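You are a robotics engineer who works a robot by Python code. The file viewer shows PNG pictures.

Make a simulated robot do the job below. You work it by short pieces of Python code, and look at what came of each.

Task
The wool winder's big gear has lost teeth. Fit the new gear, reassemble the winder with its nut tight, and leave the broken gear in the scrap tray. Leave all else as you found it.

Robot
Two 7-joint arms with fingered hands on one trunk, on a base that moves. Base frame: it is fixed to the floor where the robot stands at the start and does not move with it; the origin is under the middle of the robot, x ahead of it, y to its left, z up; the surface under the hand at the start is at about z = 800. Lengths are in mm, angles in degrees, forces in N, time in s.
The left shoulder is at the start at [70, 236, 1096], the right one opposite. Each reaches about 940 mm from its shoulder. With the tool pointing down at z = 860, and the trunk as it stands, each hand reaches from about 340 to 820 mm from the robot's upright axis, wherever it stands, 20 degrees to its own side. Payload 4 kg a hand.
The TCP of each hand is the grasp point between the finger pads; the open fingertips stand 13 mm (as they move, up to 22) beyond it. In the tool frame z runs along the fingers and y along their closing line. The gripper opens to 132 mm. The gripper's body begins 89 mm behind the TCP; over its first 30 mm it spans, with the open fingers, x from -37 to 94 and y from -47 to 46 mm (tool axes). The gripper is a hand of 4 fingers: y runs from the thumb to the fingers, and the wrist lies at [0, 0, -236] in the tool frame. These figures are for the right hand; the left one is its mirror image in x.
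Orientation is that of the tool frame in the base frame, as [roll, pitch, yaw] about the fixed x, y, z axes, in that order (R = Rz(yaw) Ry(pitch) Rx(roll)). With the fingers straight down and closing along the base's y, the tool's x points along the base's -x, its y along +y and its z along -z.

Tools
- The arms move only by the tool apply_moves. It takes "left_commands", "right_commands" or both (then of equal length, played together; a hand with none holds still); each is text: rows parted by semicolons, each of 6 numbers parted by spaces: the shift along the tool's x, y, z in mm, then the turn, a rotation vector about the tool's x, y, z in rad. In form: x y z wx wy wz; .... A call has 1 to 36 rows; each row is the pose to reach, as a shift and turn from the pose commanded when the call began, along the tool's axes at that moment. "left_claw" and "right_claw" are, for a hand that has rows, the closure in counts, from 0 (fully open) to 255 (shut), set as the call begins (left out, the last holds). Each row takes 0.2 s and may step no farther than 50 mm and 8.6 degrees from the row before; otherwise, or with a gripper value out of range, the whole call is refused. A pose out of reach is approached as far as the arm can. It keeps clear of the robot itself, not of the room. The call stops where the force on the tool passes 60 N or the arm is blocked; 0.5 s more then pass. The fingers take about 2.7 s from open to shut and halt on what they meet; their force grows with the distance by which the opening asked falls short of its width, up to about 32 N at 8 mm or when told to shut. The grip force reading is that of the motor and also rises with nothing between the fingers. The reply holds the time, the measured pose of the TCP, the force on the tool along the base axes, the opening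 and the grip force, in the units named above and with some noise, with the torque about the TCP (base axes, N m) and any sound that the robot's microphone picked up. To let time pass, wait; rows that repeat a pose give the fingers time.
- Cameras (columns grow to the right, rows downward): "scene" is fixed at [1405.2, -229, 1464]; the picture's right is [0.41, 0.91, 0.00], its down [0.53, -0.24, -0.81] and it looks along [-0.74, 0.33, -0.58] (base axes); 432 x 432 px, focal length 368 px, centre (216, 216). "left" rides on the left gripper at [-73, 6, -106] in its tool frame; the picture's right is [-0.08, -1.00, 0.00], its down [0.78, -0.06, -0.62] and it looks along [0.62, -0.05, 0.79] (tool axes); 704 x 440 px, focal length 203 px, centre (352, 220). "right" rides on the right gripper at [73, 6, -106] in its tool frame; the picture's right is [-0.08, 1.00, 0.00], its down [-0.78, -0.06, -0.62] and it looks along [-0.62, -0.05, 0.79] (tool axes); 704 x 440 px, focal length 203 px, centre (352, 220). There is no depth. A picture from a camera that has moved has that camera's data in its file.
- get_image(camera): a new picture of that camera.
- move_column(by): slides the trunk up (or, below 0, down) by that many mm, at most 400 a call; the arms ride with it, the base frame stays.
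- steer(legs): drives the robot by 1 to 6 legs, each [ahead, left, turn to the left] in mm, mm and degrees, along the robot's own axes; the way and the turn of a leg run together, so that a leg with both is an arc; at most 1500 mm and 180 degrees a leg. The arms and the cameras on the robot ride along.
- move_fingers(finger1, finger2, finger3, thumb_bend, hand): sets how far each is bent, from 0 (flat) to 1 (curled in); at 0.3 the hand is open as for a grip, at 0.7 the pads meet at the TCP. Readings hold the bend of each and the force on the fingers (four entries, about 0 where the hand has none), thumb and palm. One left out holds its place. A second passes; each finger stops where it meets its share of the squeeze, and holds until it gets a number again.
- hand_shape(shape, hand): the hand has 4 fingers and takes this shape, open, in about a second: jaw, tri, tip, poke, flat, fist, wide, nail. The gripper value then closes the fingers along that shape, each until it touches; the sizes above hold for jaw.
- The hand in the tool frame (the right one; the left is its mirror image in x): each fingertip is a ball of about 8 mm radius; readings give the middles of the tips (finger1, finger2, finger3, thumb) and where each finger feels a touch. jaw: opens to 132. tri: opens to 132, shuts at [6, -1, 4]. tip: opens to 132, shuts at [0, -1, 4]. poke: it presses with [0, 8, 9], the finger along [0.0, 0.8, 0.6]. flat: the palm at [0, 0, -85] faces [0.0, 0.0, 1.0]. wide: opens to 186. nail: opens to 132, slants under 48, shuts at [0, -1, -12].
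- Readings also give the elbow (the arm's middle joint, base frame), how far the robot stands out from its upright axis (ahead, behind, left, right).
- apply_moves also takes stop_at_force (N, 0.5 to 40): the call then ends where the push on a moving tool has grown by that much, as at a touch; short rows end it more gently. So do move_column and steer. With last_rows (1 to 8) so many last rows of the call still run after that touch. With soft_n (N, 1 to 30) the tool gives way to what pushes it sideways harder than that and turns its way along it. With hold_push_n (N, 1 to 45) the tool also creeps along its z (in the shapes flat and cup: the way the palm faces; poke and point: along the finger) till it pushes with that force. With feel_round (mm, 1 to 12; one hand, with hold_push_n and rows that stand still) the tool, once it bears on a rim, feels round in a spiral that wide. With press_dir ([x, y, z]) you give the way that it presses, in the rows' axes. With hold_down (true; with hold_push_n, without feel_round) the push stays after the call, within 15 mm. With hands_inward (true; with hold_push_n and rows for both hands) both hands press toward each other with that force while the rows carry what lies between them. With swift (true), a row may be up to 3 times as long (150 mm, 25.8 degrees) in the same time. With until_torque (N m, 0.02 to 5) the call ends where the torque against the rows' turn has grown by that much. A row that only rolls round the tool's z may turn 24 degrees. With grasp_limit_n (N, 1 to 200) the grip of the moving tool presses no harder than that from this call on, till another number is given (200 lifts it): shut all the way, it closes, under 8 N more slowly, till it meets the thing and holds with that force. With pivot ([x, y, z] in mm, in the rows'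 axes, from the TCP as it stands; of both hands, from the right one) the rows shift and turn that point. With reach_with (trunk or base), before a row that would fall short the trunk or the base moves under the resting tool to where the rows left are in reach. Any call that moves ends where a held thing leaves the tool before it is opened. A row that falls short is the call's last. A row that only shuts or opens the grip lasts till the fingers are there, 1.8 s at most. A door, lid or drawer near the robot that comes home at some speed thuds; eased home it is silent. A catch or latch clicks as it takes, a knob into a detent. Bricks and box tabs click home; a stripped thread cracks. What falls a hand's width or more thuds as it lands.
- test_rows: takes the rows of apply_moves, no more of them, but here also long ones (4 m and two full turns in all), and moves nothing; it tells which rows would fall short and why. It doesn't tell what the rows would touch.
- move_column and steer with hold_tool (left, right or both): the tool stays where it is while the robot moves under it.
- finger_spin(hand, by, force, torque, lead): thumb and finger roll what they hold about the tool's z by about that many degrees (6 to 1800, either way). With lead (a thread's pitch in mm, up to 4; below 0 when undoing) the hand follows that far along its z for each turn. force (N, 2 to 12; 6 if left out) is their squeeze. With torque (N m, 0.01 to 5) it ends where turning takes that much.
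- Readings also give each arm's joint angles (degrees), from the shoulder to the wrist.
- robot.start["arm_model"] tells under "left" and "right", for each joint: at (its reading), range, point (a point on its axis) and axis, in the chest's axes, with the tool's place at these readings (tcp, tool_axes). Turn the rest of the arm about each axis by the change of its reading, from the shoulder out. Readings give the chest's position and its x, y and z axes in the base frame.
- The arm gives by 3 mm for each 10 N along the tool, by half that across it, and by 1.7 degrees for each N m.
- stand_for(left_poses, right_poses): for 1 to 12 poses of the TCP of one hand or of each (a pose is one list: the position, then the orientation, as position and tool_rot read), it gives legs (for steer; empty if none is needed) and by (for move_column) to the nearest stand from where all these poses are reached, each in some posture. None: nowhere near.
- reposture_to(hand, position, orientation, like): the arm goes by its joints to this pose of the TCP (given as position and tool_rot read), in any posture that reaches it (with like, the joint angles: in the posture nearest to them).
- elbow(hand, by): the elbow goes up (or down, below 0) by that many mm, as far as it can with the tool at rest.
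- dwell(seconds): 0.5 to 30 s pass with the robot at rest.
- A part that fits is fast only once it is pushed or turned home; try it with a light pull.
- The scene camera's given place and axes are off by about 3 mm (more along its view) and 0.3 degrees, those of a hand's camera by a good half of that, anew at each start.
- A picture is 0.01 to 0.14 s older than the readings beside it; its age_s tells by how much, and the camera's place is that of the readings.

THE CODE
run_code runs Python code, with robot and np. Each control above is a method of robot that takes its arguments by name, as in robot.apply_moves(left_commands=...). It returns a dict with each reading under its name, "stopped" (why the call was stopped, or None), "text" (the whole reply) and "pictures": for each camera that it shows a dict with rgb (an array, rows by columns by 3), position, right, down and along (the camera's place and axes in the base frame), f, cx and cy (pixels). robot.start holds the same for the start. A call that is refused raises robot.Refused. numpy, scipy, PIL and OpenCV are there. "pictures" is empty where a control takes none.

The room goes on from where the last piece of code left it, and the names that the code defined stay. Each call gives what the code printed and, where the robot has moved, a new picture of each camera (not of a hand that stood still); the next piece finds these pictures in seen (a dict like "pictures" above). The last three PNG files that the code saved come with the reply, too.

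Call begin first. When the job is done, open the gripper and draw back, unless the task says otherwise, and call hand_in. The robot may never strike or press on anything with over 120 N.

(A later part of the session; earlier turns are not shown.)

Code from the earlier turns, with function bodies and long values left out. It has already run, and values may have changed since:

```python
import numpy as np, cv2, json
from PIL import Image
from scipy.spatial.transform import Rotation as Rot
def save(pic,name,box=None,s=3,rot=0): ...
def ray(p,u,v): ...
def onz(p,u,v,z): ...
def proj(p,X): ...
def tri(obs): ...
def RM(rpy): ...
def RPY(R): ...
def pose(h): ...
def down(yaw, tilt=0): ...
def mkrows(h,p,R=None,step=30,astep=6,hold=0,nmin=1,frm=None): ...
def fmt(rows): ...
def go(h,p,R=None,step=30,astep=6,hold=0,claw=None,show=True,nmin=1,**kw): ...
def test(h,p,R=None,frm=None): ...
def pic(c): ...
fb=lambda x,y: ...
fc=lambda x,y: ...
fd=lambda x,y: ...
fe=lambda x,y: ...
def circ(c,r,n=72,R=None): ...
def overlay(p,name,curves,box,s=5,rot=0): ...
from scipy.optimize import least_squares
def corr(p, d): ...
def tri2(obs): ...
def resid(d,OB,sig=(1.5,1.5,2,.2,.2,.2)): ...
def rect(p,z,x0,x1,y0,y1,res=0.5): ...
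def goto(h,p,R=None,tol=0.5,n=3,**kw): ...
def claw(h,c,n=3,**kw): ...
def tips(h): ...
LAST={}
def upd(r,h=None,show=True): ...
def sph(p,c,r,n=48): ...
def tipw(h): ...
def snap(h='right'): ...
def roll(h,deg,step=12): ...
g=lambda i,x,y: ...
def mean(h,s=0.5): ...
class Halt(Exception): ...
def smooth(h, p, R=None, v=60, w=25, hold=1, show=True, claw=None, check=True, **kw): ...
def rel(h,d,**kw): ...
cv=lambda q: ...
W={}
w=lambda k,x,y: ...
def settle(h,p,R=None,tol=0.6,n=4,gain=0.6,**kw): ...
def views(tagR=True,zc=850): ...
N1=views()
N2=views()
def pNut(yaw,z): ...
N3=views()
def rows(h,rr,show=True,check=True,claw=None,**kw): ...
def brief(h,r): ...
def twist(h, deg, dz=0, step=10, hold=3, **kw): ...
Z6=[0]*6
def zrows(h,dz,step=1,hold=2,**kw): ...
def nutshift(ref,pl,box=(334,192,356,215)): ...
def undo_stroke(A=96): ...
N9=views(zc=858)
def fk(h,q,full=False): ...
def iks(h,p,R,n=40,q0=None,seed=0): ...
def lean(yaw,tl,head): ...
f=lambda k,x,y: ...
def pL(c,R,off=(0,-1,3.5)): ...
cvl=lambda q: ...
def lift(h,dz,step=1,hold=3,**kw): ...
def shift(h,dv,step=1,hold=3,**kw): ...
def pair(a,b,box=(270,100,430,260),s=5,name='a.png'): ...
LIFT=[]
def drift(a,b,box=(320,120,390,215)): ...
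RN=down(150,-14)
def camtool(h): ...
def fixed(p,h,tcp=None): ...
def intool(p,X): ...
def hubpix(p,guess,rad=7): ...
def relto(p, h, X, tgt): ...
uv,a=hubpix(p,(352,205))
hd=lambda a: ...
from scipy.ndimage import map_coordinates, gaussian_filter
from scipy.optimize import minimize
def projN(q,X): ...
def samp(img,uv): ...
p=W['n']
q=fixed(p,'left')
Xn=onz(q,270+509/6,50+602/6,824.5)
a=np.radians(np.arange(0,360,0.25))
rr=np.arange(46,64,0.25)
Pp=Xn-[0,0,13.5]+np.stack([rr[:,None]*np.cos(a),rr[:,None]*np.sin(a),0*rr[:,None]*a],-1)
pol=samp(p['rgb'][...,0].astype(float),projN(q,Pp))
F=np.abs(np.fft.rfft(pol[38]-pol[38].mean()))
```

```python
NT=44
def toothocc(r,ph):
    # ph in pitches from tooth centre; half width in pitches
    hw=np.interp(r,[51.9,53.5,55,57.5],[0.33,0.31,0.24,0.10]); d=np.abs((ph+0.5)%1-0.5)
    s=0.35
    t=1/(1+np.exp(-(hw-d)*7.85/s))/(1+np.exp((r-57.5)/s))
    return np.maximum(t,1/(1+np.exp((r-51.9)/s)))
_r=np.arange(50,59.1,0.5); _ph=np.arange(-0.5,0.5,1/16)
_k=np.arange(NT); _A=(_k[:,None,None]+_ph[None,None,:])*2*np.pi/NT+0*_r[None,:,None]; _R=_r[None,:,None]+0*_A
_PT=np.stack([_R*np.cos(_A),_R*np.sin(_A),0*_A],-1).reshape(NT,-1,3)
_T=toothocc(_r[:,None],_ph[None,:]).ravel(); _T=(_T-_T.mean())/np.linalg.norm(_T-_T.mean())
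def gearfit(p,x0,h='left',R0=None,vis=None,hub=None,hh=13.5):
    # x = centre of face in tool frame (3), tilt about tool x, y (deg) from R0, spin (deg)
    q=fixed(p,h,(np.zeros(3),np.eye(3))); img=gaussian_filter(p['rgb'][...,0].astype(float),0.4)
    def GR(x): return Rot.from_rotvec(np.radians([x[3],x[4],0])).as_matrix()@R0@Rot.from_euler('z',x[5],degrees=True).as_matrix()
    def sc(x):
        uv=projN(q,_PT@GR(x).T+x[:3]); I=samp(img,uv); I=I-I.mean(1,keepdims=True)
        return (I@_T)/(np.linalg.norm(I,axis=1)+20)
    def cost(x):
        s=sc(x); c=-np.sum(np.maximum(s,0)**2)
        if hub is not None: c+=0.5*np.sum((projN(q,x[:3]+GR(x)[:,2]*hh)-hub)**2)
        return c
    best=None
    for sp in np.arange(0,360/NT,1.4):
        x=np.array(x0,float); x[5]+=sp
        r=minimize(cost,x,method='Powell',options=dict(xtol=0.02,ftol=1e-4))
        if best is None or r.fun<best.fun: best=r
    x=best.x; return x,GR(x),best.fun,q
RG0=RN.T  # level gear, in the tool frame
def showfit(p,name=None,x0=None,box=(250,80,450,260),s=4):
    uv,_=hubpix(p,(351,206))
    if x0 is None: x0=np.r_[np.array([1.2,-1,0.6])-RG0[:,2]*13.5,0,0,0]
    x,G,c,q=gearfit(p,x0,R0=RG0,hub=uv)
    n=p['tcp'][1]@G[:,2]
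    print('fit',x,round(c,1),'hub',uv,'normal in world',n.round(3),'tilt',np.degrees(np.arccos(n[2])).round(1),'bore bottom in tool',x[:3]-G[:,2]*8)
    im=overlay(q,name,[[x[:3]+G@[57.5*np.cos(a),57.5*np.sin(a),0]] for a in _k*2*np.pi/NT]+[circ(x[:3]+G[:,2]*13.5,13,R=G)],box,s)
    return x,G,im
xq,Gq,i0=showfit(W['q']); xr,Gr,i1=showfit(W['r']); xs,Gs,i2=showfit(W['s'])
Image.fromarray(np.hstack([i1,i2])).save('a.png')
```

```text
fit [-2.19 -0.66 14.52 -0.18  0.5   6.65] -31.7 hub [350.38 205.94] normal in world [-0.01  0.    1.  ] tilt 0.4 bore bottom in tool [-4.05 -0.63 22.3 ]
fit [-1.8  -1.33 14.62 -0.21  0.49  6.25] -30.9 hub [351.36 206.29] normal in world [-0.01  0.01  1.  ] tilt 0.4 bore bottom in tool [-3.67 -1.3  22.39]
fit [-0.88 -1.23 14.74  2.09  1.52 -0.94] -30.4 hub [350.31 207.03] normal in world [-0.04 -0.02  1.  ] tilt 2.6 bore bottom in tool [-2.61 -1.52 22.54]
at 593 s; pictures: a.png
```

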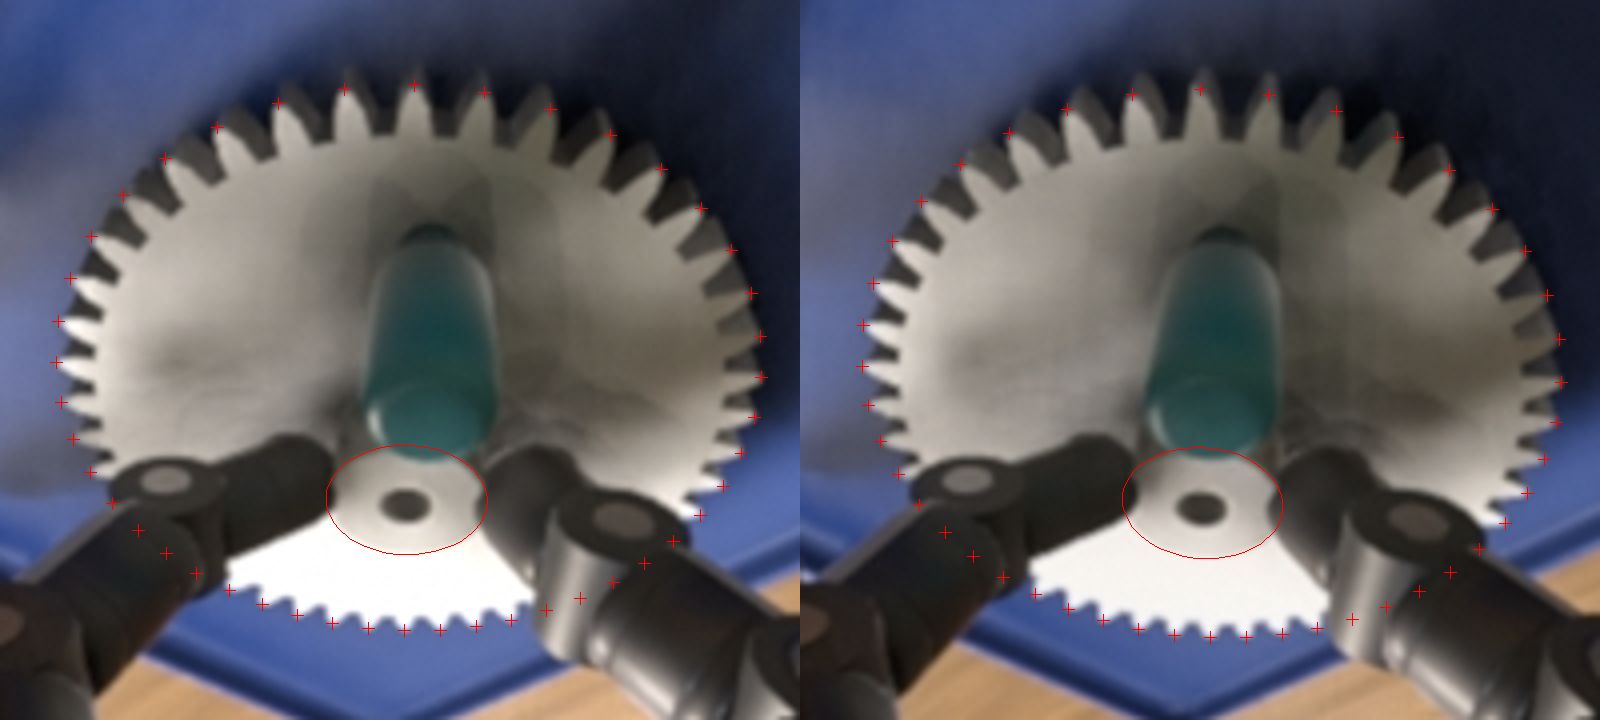

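```python
lift('left',20,step=2)
p=snap('left'); x1,G1_,_=showfit(p,x0=xs)
test('left',[480,300,880],down(140,-14))
smooth('left',[480,300,880],down(140,-14),v=35,w=8); brief('left',LAST); tips('left')
p=snap('left'); x1,G1_,_=showfit(p,x0=x1)
smooth('left',[472,190,897],down(130,-14),v=35,w=8); brief('left',LAST); tips('left')
W['t']=p=snap('left'); x1,G1_,_=showfit(p,'a.png',x0=x1)
```

```text
l t=595.3 p=[482.4, 432.8, 853.2] rp=[-179.8, -13.9] yaw=150.1 F=[-0.18, -0.03, -0.94]m T=[-0.02, 0.02, 0.02] w=21.9 ff=[0.0, 12.8, 0.0, 13.2] touch=[[2.3, 12.8, 5.0], [2.2, -13.1, 3.1]]  
fit [-0.68 -1.16 15.01  2.12  1.47 -0.67] -27.8 hub [350.31 207.04] normal in world [-0.04 -0.02  1.  ] tilt 2.6 bore bottom in tool [-2.41 -1.45 22.81]
every row is in reach
left fingertips at the last pose, as now bent (base frame): [[412.0, 253.0, 872.0], [470.0, 286.0, 876.0], [448.0, 226.0, 882.0], [493.0, 314.0, 877.0]]
t=602.3 left p=[480.7, 299.6, 881.3] rot=[179.6, -13.7, -39.8] F=[-0.3, 0.2, -1.6] T=[0.02, 0.04, 0.05] w=21.8 g=15.7 ff=[0.0, 12.5, 0.0, 0.1, 12.7, 0.1]
  > left joints allow a turn about the tool's z of: [190.0, -150.0]
l t=602.3 p=[480.7, 299.6, 881.3] rp=[179.6, -13.7] yaw=140.2 F=[-0.3, 0.2, -1.6] T=[0.02, 0.04, 0.05] w=21.8 ff=[0.0, 12.5, 0.0, 12.7] touch=[[2.0, 12.6, 5.4], [1.9, -13.2, 2.4]]  
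left tips [[-23.3, 78.8, 2.9], [0.9, 17.9, 4.9], [22.1, 77.0, 4.5], [0.5, -19.5, 2.4]] bend [0.24, 0.64, 0.27, 0.63] J [126.9, 66.2, -116.5, 121.9, -75.2, 12.9, 16.1] elbow [210.7, 540.5, 1179.8]
left_touch [None, [2.0, 12.6, 5.4], None, [1.9, -13.2, 2.4]]
fit [ 0.56 -1.25 16.15  2.3   1.99 -1.12] -20.3 hub [350.36 207.64] normal in world [-0.04 -0.01  1.  ] tilt 2.5 bore bottom in tool [-1.1  -1.56 23.97]
t=608.8 left p=[470.9, 191.1, 894.6] rot=[-179.9, -14.4, -50.3] F=[0.0, 0.0, -1.2] T=[0.01, 0.01, -0.02] w=21.3 g=15.8 ff=[0.1, 12.5, 0.1, 0.0, 12.4, 0.1]
  > left joints allow a turn about the tool's z of: [200.0, -150.0]
l t=608.8 p=[470.9, 191.1, 894.6] rp=[-179.9, -14.4] yaw=129.7 F=[0.0, 0.0, -1.2] T=[0.01, 0.01, -0.02] w=21.3 ff=[0.1, 12.5, 0.1, 12.4] touch=[[1.6, 12.9, 4.5], [2.9, -12.9, 3.2]]  
left tips [[-23.3, 78.8, 2.9], [0.5, 16.9, 5.5], [22.1, 77.0, 4.5], [0.5, -19.5, 2.4]] bend [0.24, 0.64, 0.27, 0.63] J [124.8, 52.7, -111.9, 126.4, -69.2, 14.4, 24.8] elbow [268.3, 495.2, 1218.2]
left_touch [None, [1.6, 12.9, 4.5], None, [2.9, -12.9, 3.2]]
fit [ 0.73 -1.34 16.06  2.37  1.93  6.38] -19.9 hub [350.54 208.08] normal in world [-0.06  0.    1.  ] tilt 3.3 bore bottom in tool [-0.94 -1.67 23.88]
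at 609 s; pictures: scene, left, a.png
```

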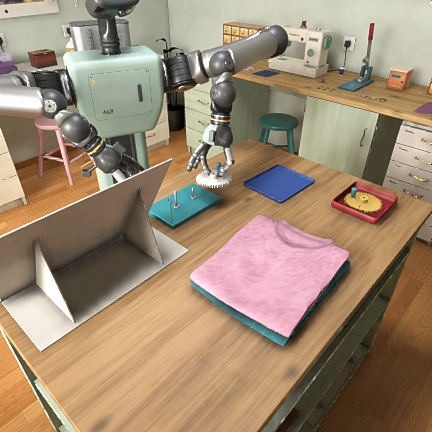

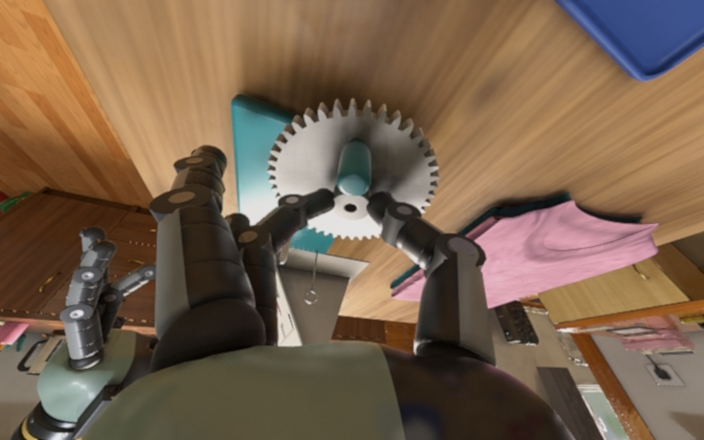

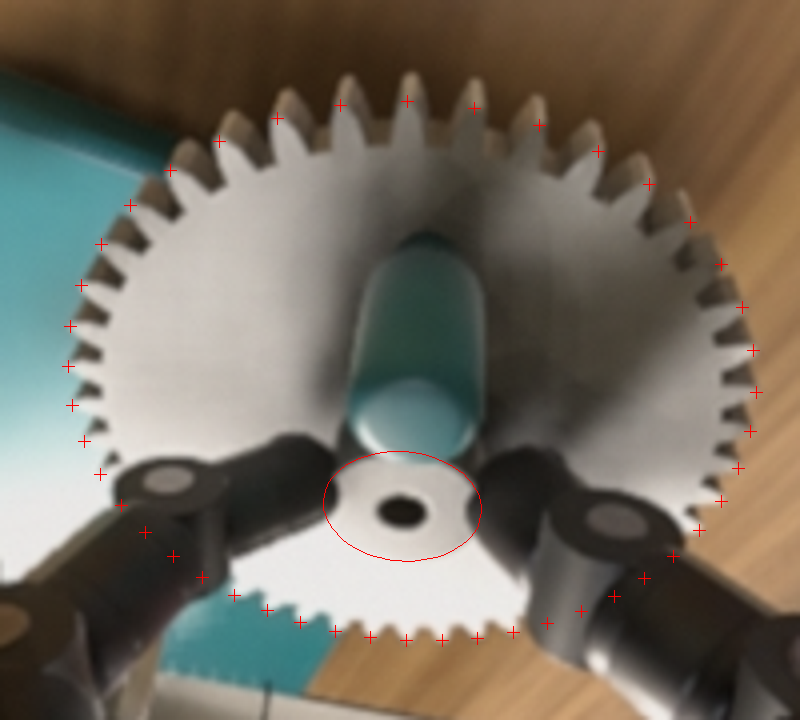

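```python
_gearfit=gearfit
def gearfit(p,x0,h='left',R0=None,vis=None,hub=None,hh=13.5):
    p2=dict(p); 
    if not p.get('old'): p2['rgb']=np.repeat(p['rgb'].min(2)[...,None],3,2)
    return _gearfit(p2,x0,h,R0,vis,hub,hh)
x1,G1_,_=showfit(W['t'],x0=x1)
POST=np.array([470.1,116.3,857])
def levelR(R,n_tool):
    n=R@n_tool; ax=np.cross(n,[0,0,1]); return Rot.from_rotvec(ax/np.linalg.norm(ax)*np.arccos(n[2])).as_matrix()@R
RI=levelR(down(130,-14),G1_[:,2]); bb=x1[:3]-G1_[:,2]*8
pI=np.r_[POST[:2],866]-RI@bb; print(pI,RPY(RI))
smooth('left',pI,RI,v=25,w=5,stop_at_force=4); brief('left',LAST)
W['u']=p=snap('left'); x1,G1_,_=showfit(p,'a.png',x0=x1)
Image.fromarray(np.hstack([LIFT[4]['rgb'][:330,200:520],p['rgb'][:330,200:520]])).resize((1600,825),Image.BICUBIC).save('b.png')
```

```text
fit [ 0.25 -1.38 15.33  2.32  1.83  6.41] -24.6 hub [350.54 208.08] normal in world [-0.06  0.    1.  ] tilt 3.2 bore bottom in tool [-1.44 -1.69 23.14]
[467.26 118.46 888.97] [177.69 -12.17 -49.48]
t=614.3 left p=[468.0, 118.1, 890.2] rot=[178.0, -12.1, -49.7] F=[-0.5, 0.5, -1.0] T=[-0.03, -0.01, 0.01] w=21.4 g=16.5 ff=[0.0, 12.5, 0.0, 0.1, 12.3, 0.0]
  > left joints allow a turn about the tool's z of: [210.0, -140.0]
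l t=614.3 p=[468.0, 118.1, 890.2] rp=[178.0, -12.1] yaw=130.3 F=[-0.5, 0.5, -1.0] T=[-0.03, -0.01, 0.01] w=21.4 ff=[0.0, 12.5, 0.0, 12.3] touch=[[1.9, 12.3, 4.8], [3.1, -14.2, 4.5]]  
fit [ 0.29 -1.65 15.24  1.12  1.88 14.55] -25.7 hub [351.39 208.27] normal in world [0.01 0.01 1.  ] tilt 0.9 bore bottom in tool [-1.39 -1.8  23.06]
at 615 s; pictures: scene, left, a.png, b.png
```

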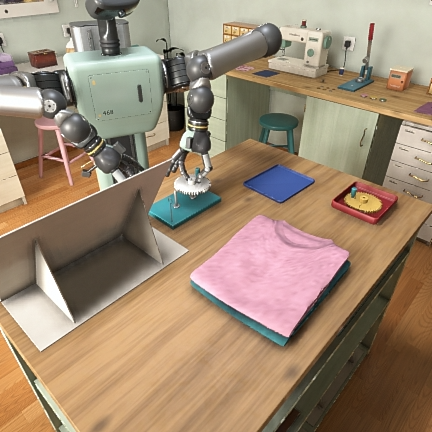

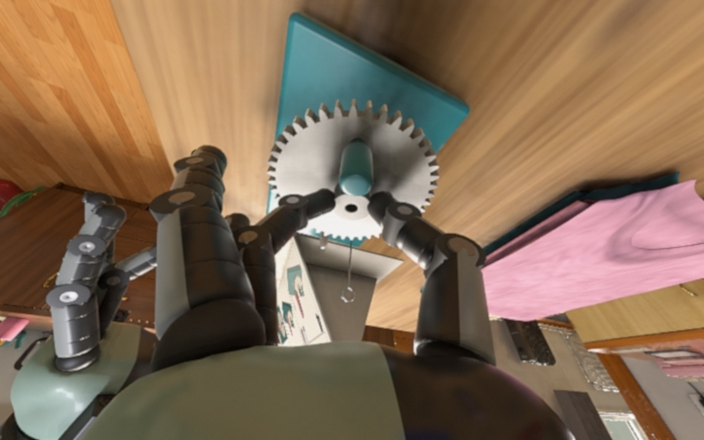

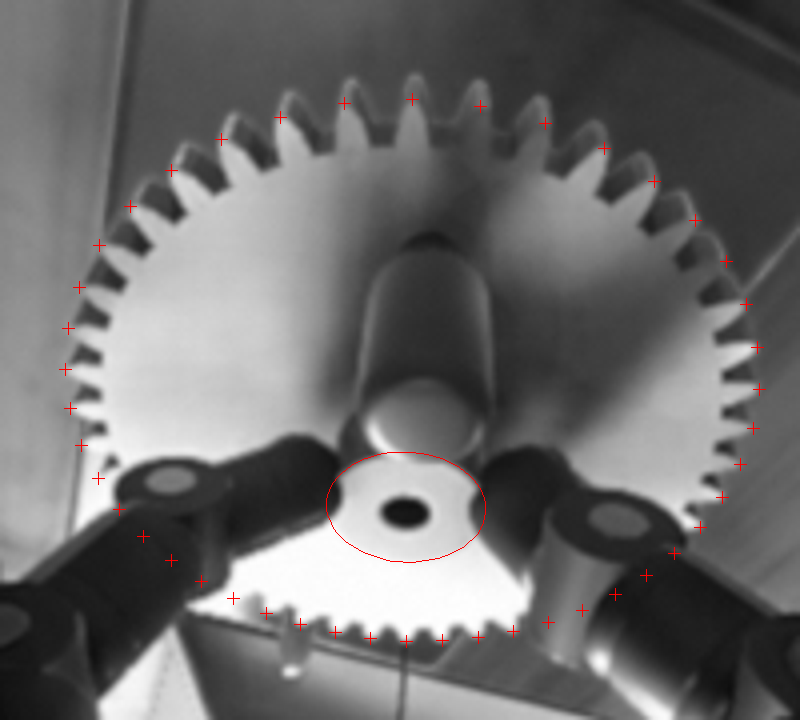

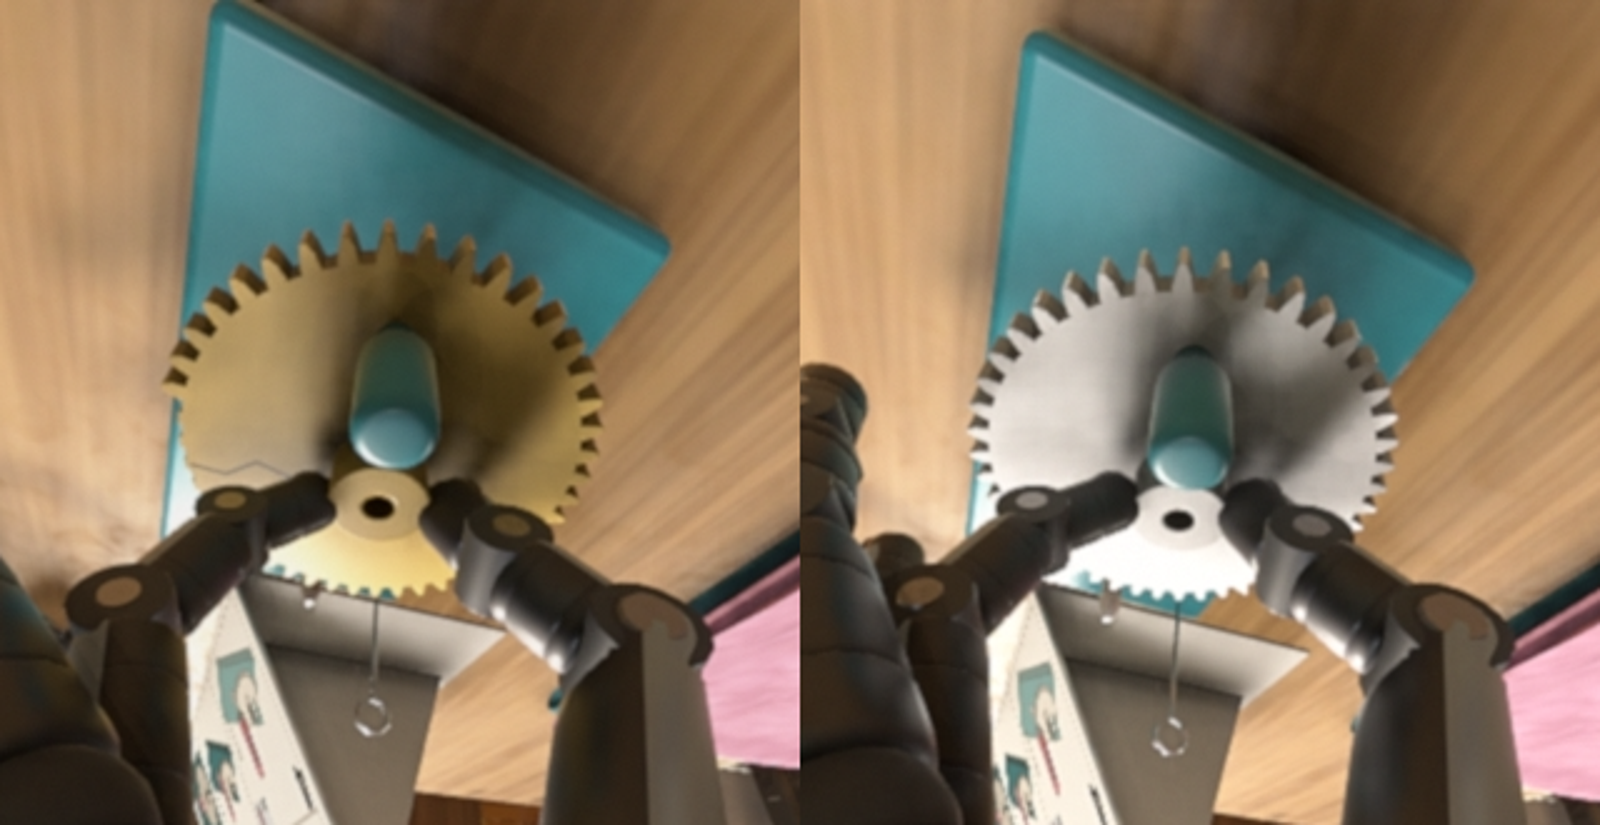

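```python
def match(a,b,uv,guess,r=9,sr=8,ch=None):
    def prep(p): 
        im=p['rgb'].astype('f4'); return im
    A=prep(a);B=prep(b); k=4
    def patch(I,c,rr): return cv2.warpAffine(I,np.array([[1/k,0,c[0]-0.5-rr],[0,1/k,c[1]-0.5-rr]]),(2*rr*k+1,2*rr*k+1),flags=cv2.INTER_CUBIC|cv2.WARP_INVERSE_MAP,borderMode=cv2.BORDER_REPLICATE)
    m=cv2.matchTemplate(patch(B,guess,r+sr),patch(A,uv,r),cv2.TM_CCOEFF_NORMED); _,sc,_,l=cv2.minMaxLoc(m)
    return np.array(guess)+np.array(l)/k-sr,sc
ph=W['h']; qh=fixed(ph,'left')
LM={'A':((290,8),818,7),'B':((467,101),818,8),'post':((325,246.5),None,4),'ring':((350,292),895,9),'cardc':((403,255),801,8)}
Image.fromarray(ph['rgb']).crop((270,0,490,320)).resize((880,1280),Image.BICUBIC).save('a.png')
# spool post tip height from several views
print(tri([(fixed(W['h'],'left'),270+331/6,70+1058/6),(fixed(W['e'],'left'),270+302/6,70+1106/6),(fixed(N1[0],'right'),436.5,90),(fixed(N3[0],'right'),218,148),(fixed(N2[0],'right'),457,98)]))
```

```text
(array([496.26,  50.2 , 879.74]), [array([-0.8,  0.1]), array([-1. ,  0.3]), array([-5.7,  0.4]), array([-1.8, -0.7]), array([-0.5,  1. ])])
at 615 s; pictures: a.png
```

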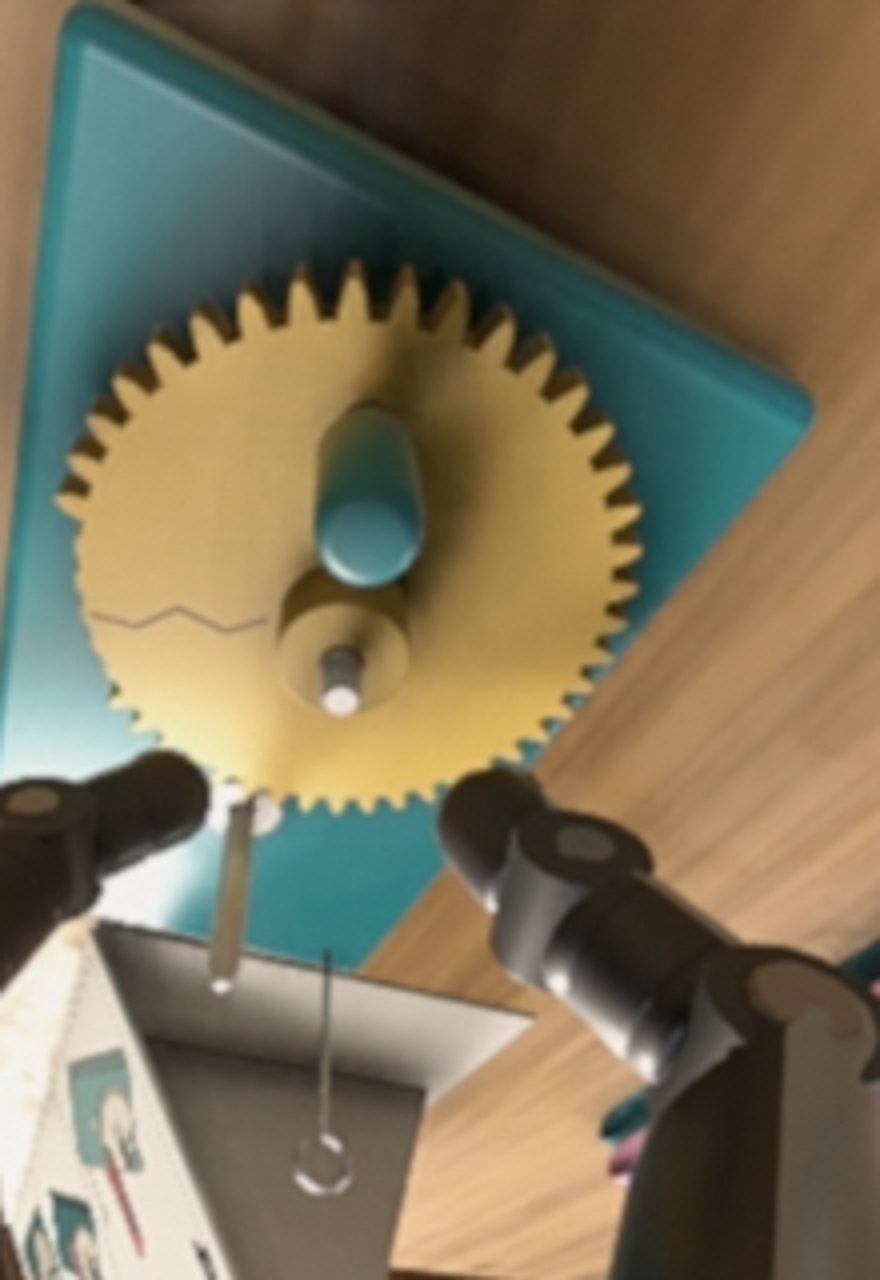

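```python
def along(q,uv,X):
    o,d=ray(q,*uv); return o+d*((np.array(X)-o)@d)
LMs=[((290,8),onz(qh,290,8,817),7),((467,101),onz(qh,467,101,817),8),((325.2,246.3),along(qh,(325.2,246.3),[496,50,879.7]),4),((350.7,291),along(qh,(350.7,291),[564.5,12,895]),9),((400,256),onz(qh,400,256,801),7),((376,273),onz(qh,376,273,801),7)]
STUD=along(qh,(355.5,175.2),[470.1,116.3,857]); print(STUD,[l[1] for l in LMs])
def localize(p,ref=ph,LMs=LMs,h='left',show=True):
    q=fixed(p,h); obs=[]
    for uv,X,r in LMs:
        g=proj(q,X); m,sc=match(ref,p,uv,g,r)
        if sc>0.75 and 8<m[1]<430: obs.append((X,m))
        elif show: print('skip',uv,m,sc)
    p0,R0=p['tcp']
    def f(d):
        qq=fixed(p,h,(p0+d[:3],Rot.from_rotvec(np.radians(d[3:])).as_matrix()@R0))
        return np.r_[np.concatenate([(proj(qq,X)-m)/0.35 for X,m in obs]),d[:3]/1.4,d[3:]/0.3]
    s=least_squares(f,np.zeros(6)); d=s.x
    if show: print('delta',d,'res',(s.fun[:-6]*.35).round(1))
    return p0+d[:3],Rot.from_rotvec(np.radians(d[3:])).as_matrix()@R0
for k in 'jk':
    p0,R0=localize(W[k]); qq=fixed(W[k],'left',(p0,R0)); print(k,p0,'stud pix',proj(qq,STUD))
p0,R0=localize(W['u']); bbw=p0+R0@(x1[:3]-G1_[:,2]*8); print('bore bottom',bbw,'stud',STUD,'diff',STUD-bbw,R0@G1_[:,2])
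for p in LIFT[:4]:
    p['old']=True; p0,R0=localize(p,show=False); x,G,c,_=gearfit(p,np.r_[np.array([0,-1,0.6])-RG0[:,2]*13.5,0,0,0],R0=RG0)
    print(x,round(c,1),p0+R0@(x[:3]-G[:,2]*8),R0@G[:,2])
```

```text
[470.6  116.24 857.32] [array([387.47, 148.67, 817.  ]), array([502.78, 196.61, 817.  ]), array([496.82,  50.65, 879.58]), array([565.97,  13.32, 895.15]), array([690.08,   9.25, 801.  ]), array([717.72, -70.67, 801.  ])]
skip (350.7, 291) [348.26 331.62] 0.5077476501464844
delta [ 0.85  0.47 -0.7  -0.09  0.14  0.11] res [ 0.2 -0.2 -0.4  0.2 -0.1  0.4  0.6 -0.2  0.1 -0.3]
j [469.25 115.87 847.2 ] stud pix [351.2  218.67]
skip (350.7, 291) [348.1  331.84] 0.5479063391685486
delta [ 0.74  0.37 -0.71 -0.09  0.13  0.09] res [ 0.2 -0.2 -0.4  0.1 -0.1  0.4  0.7 -0.2 -0.1 -0.3]
k [469.64 115.47 846.89] stud pix [351.18 218.5 ]
delta [-0.41  0.32  0.22 -0.05  0.07  0.05] res [-0.  -0.1 -0.1  0.1  0.1  0.1 -0.  -0.  -0.1 -0.1  0.2  0.1]
bore bottom [470.57 116.39 867.43] stud [470.6  116.24 857.32] diff [  0.03  -0.15 -10.11] [0.01 0.01 1.  ]
[-3.92 -0.99 13.9   0.4   2.19  4.97] -22.6 [470.32 116.02 836.84] [-0.02  0.03  1.  ]
[-3.46 -1.11 14.06  0.94  5.3   4.87] -21.3 [470.75 116.08 844.62] [-0.06  0.06  1.  ]
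[-3.79 -1.07 14.53  0.8   3.28  5.24] -19.6 [470.92 116.16 851.78] [-0.04  0.03  1.  ]
[-3.95 -1.07 14.44  1.01  3.54  5.36] -18.5 [470.36 116.38 860.69] [-0.05  0.04  1.  ]
at 615 s; pictures: none, as the robot has not moved
```

```python
def state(name=None):
    global x1,G1_
    p=snap('left'); uv,_=hubpix(p,(351,207)); 
    x1,G1_,c,q=gearfit(p,x1,R0=RG0,hub=uv if pose('left')[0][2]>866 else None)
    p0,R0=localize(p,show=False); b=p0+R0@(x1[:3]-G1_[:,2]*8)
    print('fit',x1,round(c,1),'bore bottom',b,'off',(b-STUD)[:2],'normal',(R0@G1_[:,2]).round(3)); 
    if name: save(p,name,(250,70,450,270),5)
    return p
r=lift('left',-7,step=1,stop_at_force=2.5,check=False); state()
r=lift('left',-9,step=0.5,stop_at_force=2.5,check=False); mean('left'); state('a.png')
```

```text
l t=617.0 p=[466.8, 117.5, 882.7] rp=[178.0, -12.1] yaw=130.3 F=[-0.18, 0.15, -0.83]m T=[0.02, 0.01, 0.01] w=21.5 ff=[0.1, 12.3, 0.1, 12.4] touch=[[2.4, 12.9, 4.9], [2.9, -12.1, 3.3]]  
fit [ 0.31 -1.63 15.22  1.25  1.97 14.55] -25.7 bore bottom [470.57 115.78 859.81] off [-0.03 -0.47] normal [0.01 0.01 1.  ]
l t=621.9 p=[467.7, 117.1, 873.0] rp=[178.0, -12.1] yaw=130.3 F=[0.03, 0.49, -1.32]m T=[-0.01, -0.01, 0.03] w=21.2 ff=[0.0, 12.6, 0.1, 12.6] touch=[[2.0, 11.4, 4.7], [3.0, -12.8, 4.2]]  
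left pos [467.7, 117.1, 873.0] rot [178.0, -12.1, -49.7] meanF [0.12, -0.06, -1.15] T [0.03, 0.01, -0.02] w 21.2 ff [0.0, 12.6, 0.0, 0.0, 12.7, 0.0] touch [None, [2.1, 12.5, 5.1], None, [3.1, -12.9, 3.3]]
fit [ 0.21 -1.45 15.26  1.53  1.36 14.57] -26.0 bore bottom [470.37 115.77 851.02] off [-0.23 -0.47] normal [ 0.01 -0.    1.  ]
at 623 s; pictures: scene, left, a.png
```

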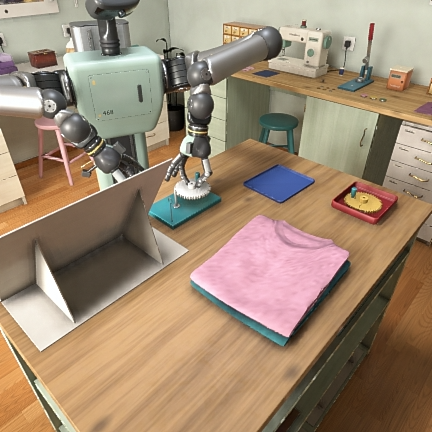

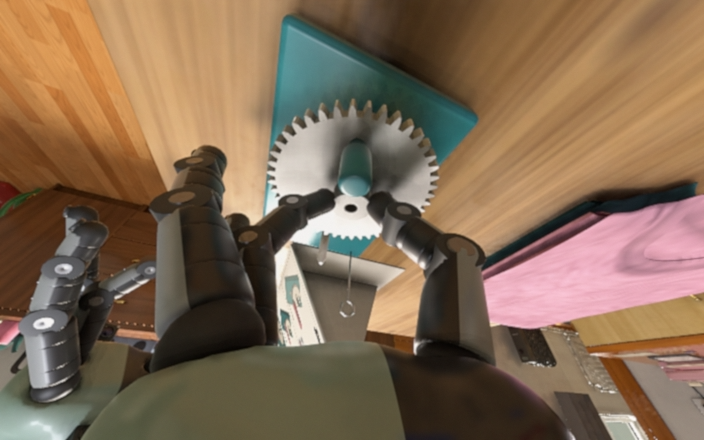

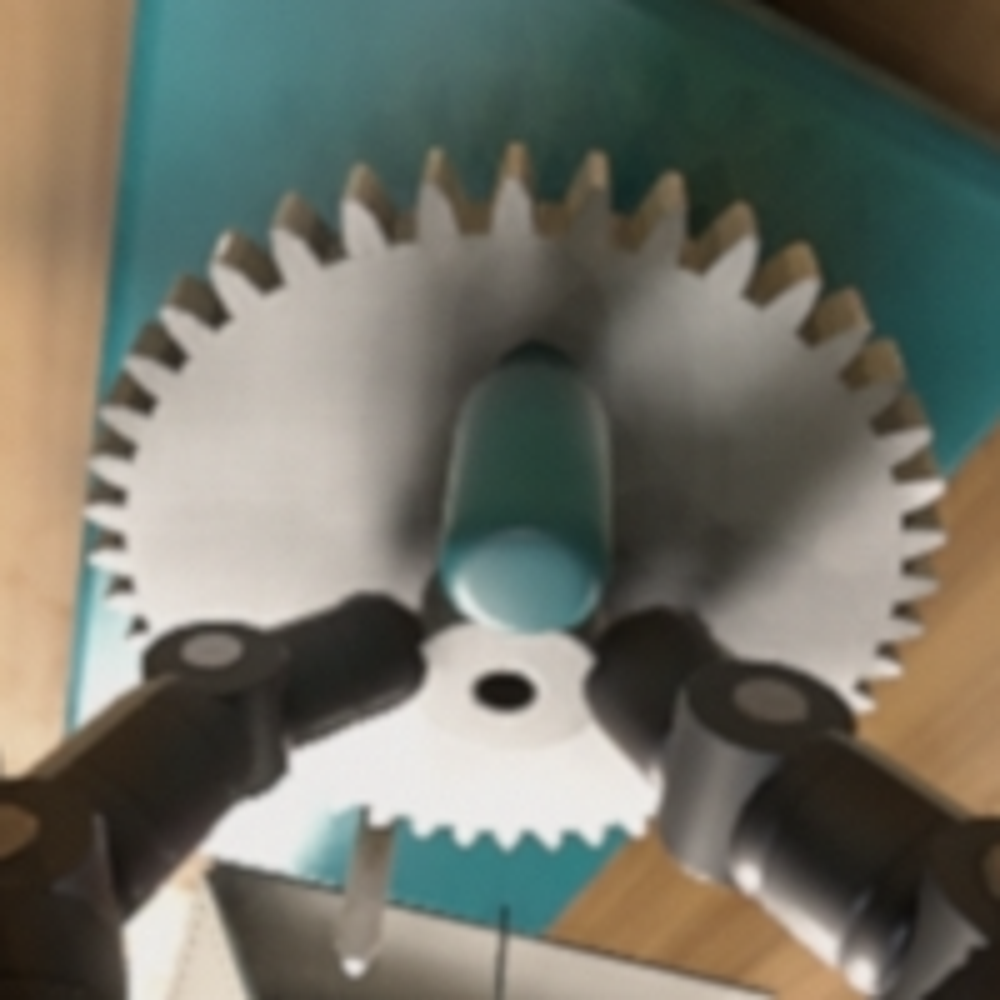

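```python
r=shift('left',[0.2,0.3,-14],step=0.8,stop_at_force=3,check=False); state()
if not r.get('stopped'):
    r=lift('left',-15,step=0.6,hold=0,stop_at_force=3,check=False); mean('left'); state('a.png')
```

```text
l t=627.3 p=[468.5, 119.2, 858.8] rp=[178.0, -12.1] yaw=130.3 F=[-0.74, 0.17, -0.68]m T=[-0.02, -0.01, -0.02] w=20.9 ff=[0.0, 12.6, 0.0, 12.3] touch=[[2.0, 12.1, 5.3], [2.8, -12.4, 3.4]]  
fit [ 0.25 -1.35 15.25  1.69  0.7  14.88] -27.1 bore bottom [470.33 116.36 836.31] off [-0.27  0.12] normal [ 0.02 -0.01  1.  ]
l t=631.6 p=[467.5, 118.6, 850.3] rp=[178.0, -12.1] yaw=130.3 F=[-1.4, 0.6, -0.2] T=[-0.02, 0.03, 0.0] w=20.9 ff=[0.0, 12.8, 0.0, 12.3] touch=[[2.3, 11.4, 5.1], [2.6, -13.3, 4.1]] stopped in row 16 (left hand): the force on the tool changed by as much as was asked; the commanded pose now lies on the row's line, as far along as the tool got 
left pos [467.6, 118.5, 850.3] rot [178.0, -12.1, -49.7] meanF [-1.51, 1.05, -0.74] T [0.0, 0.01, -0.01] w 20.9 ff [0.1, 13.3, 0.0, 0.0, 12.9, 0.0] touch [None, [2.3, 11.7, 4.8], None, [2.7, -13.3, 3.9]]
fit [ 0.48 -1.3  15.26  1.9   1.36 23.08] -26.4 bore bottom [470.34 116.1  827.43] off [-0.26 -0.15] normal [ 0.01 -0.    1.  ]
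at 633 s; pictures: scene, left, a.png
```

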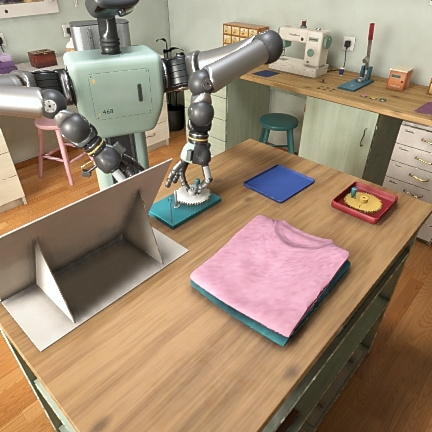

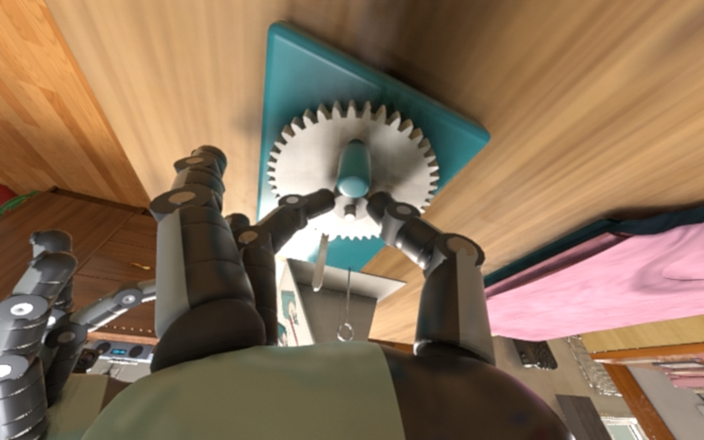

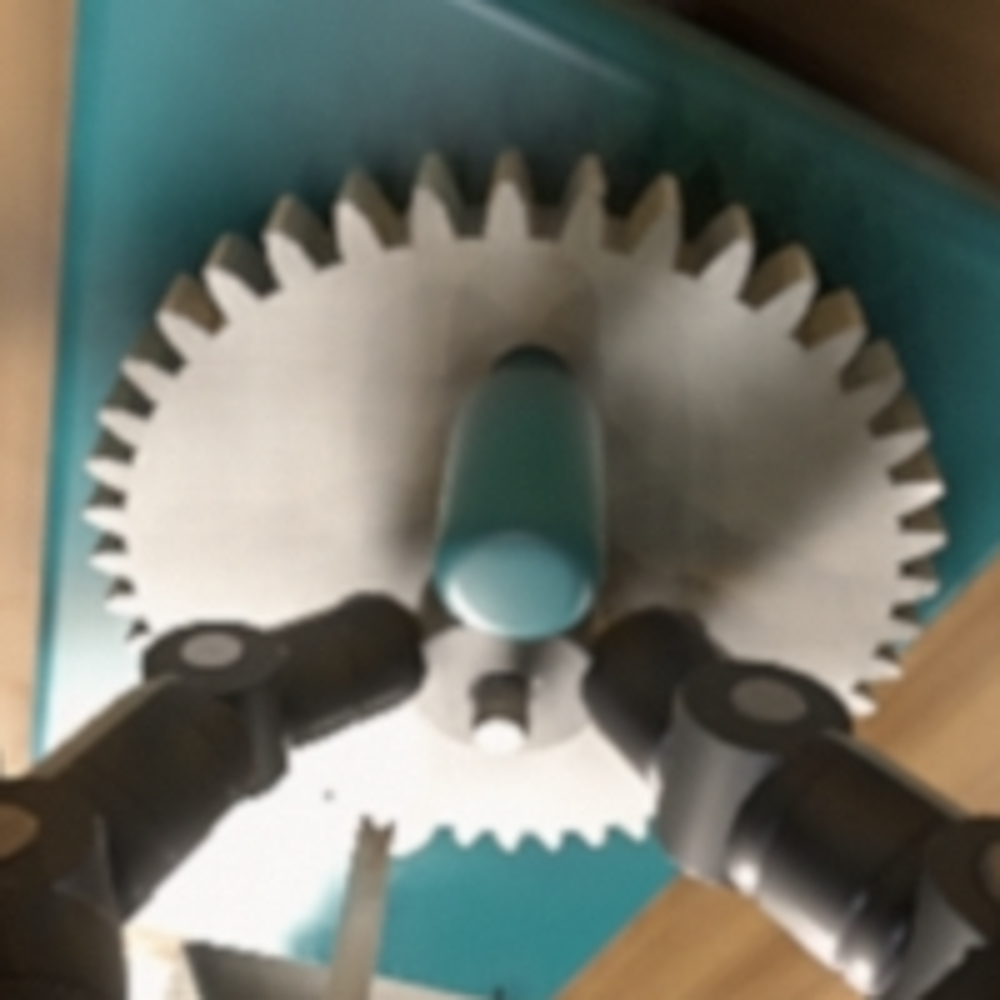

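```python
r=shift('left',[-0.3,0.2,-6],step=0.4,hold=0,stop_at_force=4,check=False); mean('left'); p=state()
pair(W['k'],p)
```

```text
l t=636.4 p=[466.0, 118.8, 847.9] rp=[178.0, -12.1] yaw=130.3 F=[-0.6, 1.6, -0.4] T=[0.03, -0.01, -0.01] w=21.1 ff=[0.0, 12.6, 0.1, 12.3] touch=[[1.4, 11.4, 4.8], [3.7, -12.9, 4.5]] stopped in row 16 (left hand): the force on the tool changed by as much as was asked; the commanded pose now lies on the row's line, as far along as the tool got 
left pos [466.1, 118.6, 848.0] rot [178.0, -12.1, -49.7] meanF [-0.86, 1.62, 0.09] T [0.02, -0.02, -0.02] w 21.1 ff [0.0, 13.0, 0.1, 0.0, 13.2, 0.0] touch [None, [1.4, 12.2, 4.6], None, [3.3, -12.7, 3.9]]
fit [ 0.89 -1.31 15.23  2.14  2.13 31.14] -26.1 bore bottom [470.6  115.94 824.84] off [-0.  -0.3] normal [-0.    0.01  1.  ]
at 637 s; pictures: scene, a.png
```

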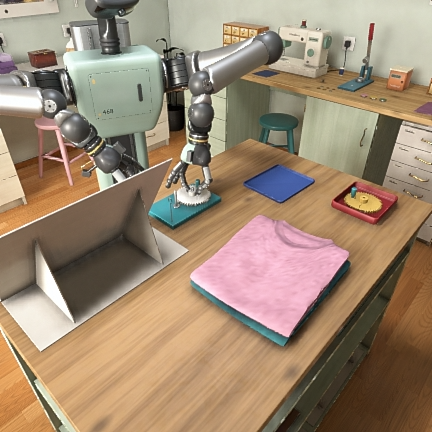

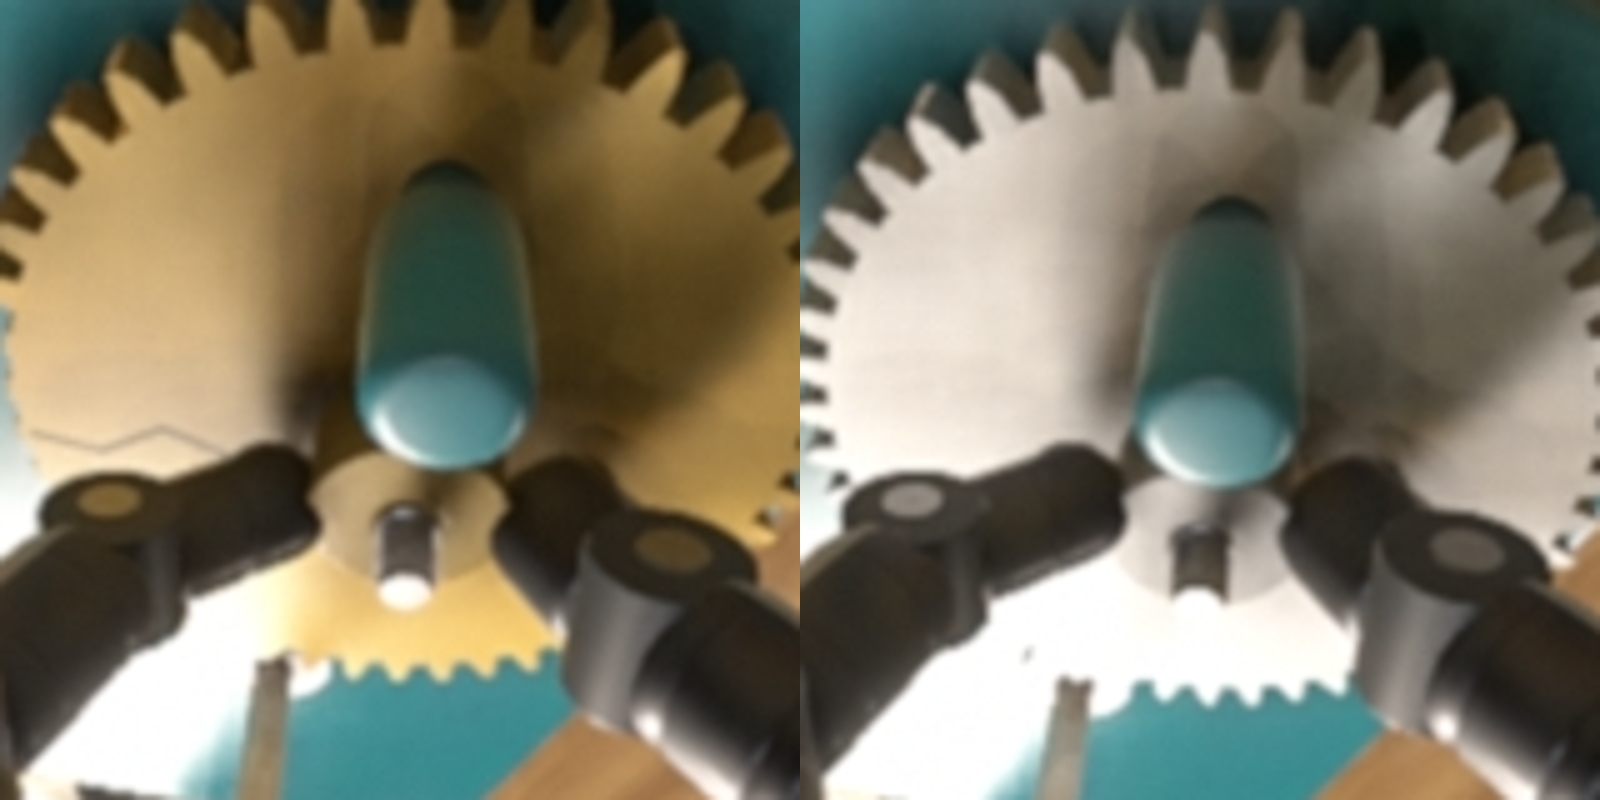

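```python
rows('left',[Z6]*4,claw=185)
lift('left',40,step=3,stop_at_force=4)
W['v']=p=snap('left'); pair(W['h'],p,(270,50,450,270),4)
smooth('left',[478,200,915],down(100,-30),v=80,w=25)
upd(robot.hand_shape(shape='jaw',hand='left'),'left')
smooth('left',[482,232,888],down(85,-42),v=60,w=20); tips('left')
mean('right'); pr=snap('right'); pair(N9[0],pr,(290,150,410,250),6,'b.png')
```

```text
l t=639.7 p=[466.7, 118.4, 847.8] rp=[178.0, -12.1] yaw=130.3 F=[-0.5, 0.75, 0.69]m T=[0.02, 0.0, -0.02] w=35.7 ff=[0.0, 0.0, 0.0, 1.2] touch=[[-6.0, -30.8, 15.5]]  
l t=643.2 p=[466.5, 117.8, 887.3] rp=[177.8, -12.1] yaw=130.3 F=[-0.01, -0.14, 0.24]m T=[-0.01, 0.0, 0.02] w=35.3 ff=[0.1, 0.0, 0.0, 0.0] touch=[]  
t=646.2 left p=[477.9, 201.6, 915.4] rot=[-179.9, -29.8, -79.9] F=[0.6, -0.5, -0.2] T=[0.0, 0.02, -0.01] w=35.3 g=0.0 ff=[0.1, 0.0, 0.0, 0.0, 0.1, 0.1]
  > left joints allow a turn about the tool's z of: [160.0, -190.0]
t=647.1 left p=[477.9, 201.4, 915.4] rot=[180.0, -29.8, -79.8] F=[0.5, -0.6, -0.6] T=[0.02, -0.01, 0.03] w=132.0 g=0.1 ff=[0.1, 0.1, 0.0, 0.0, 0.0, 0.0]
t=649.2 left p=[481.7, 231.3, 888.6] rot=[180.0, -42.1, -95.0] F=[-0.2, -0.4, -0.4] T=[-0.01, 0.0, -0.01] w=131.6 g=0.0 ff=[0.1, 0.0, 0.0, 0.0, 0.0, 0.1]
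  > left joints allow a turn about the tool's z of: [130.0, -220.0]
left tips [[-22.9, 73.8, 4.6], [0.7, 73.7, 5.3], [22.2, 73.2, 5.1], [0.1, -76.1, 4.5]] bend [0.3, 0.3, 0.3, 0.3] J [117.1, 68.0, -117.4, 107.8, -55.9, 42.0, -44.1] elbow [216.6, 548.7, 1151.4]
right pos [424.0, -50.2, 882.9] rot [-179.6, 35.2, -104.6] meanF [0.07, 0.53, -0.08] T [0.0, -0.01, -0.01] w 19.5 ff [0.0, 8.8, 0.0, 0.0, 8.7, 0.0] touch [None, [-1.0, 12.3, 4.2], None, [1.5, -12.0, 3.2]]
at 650 s; pictures: scene, left, a.png, b.png
```

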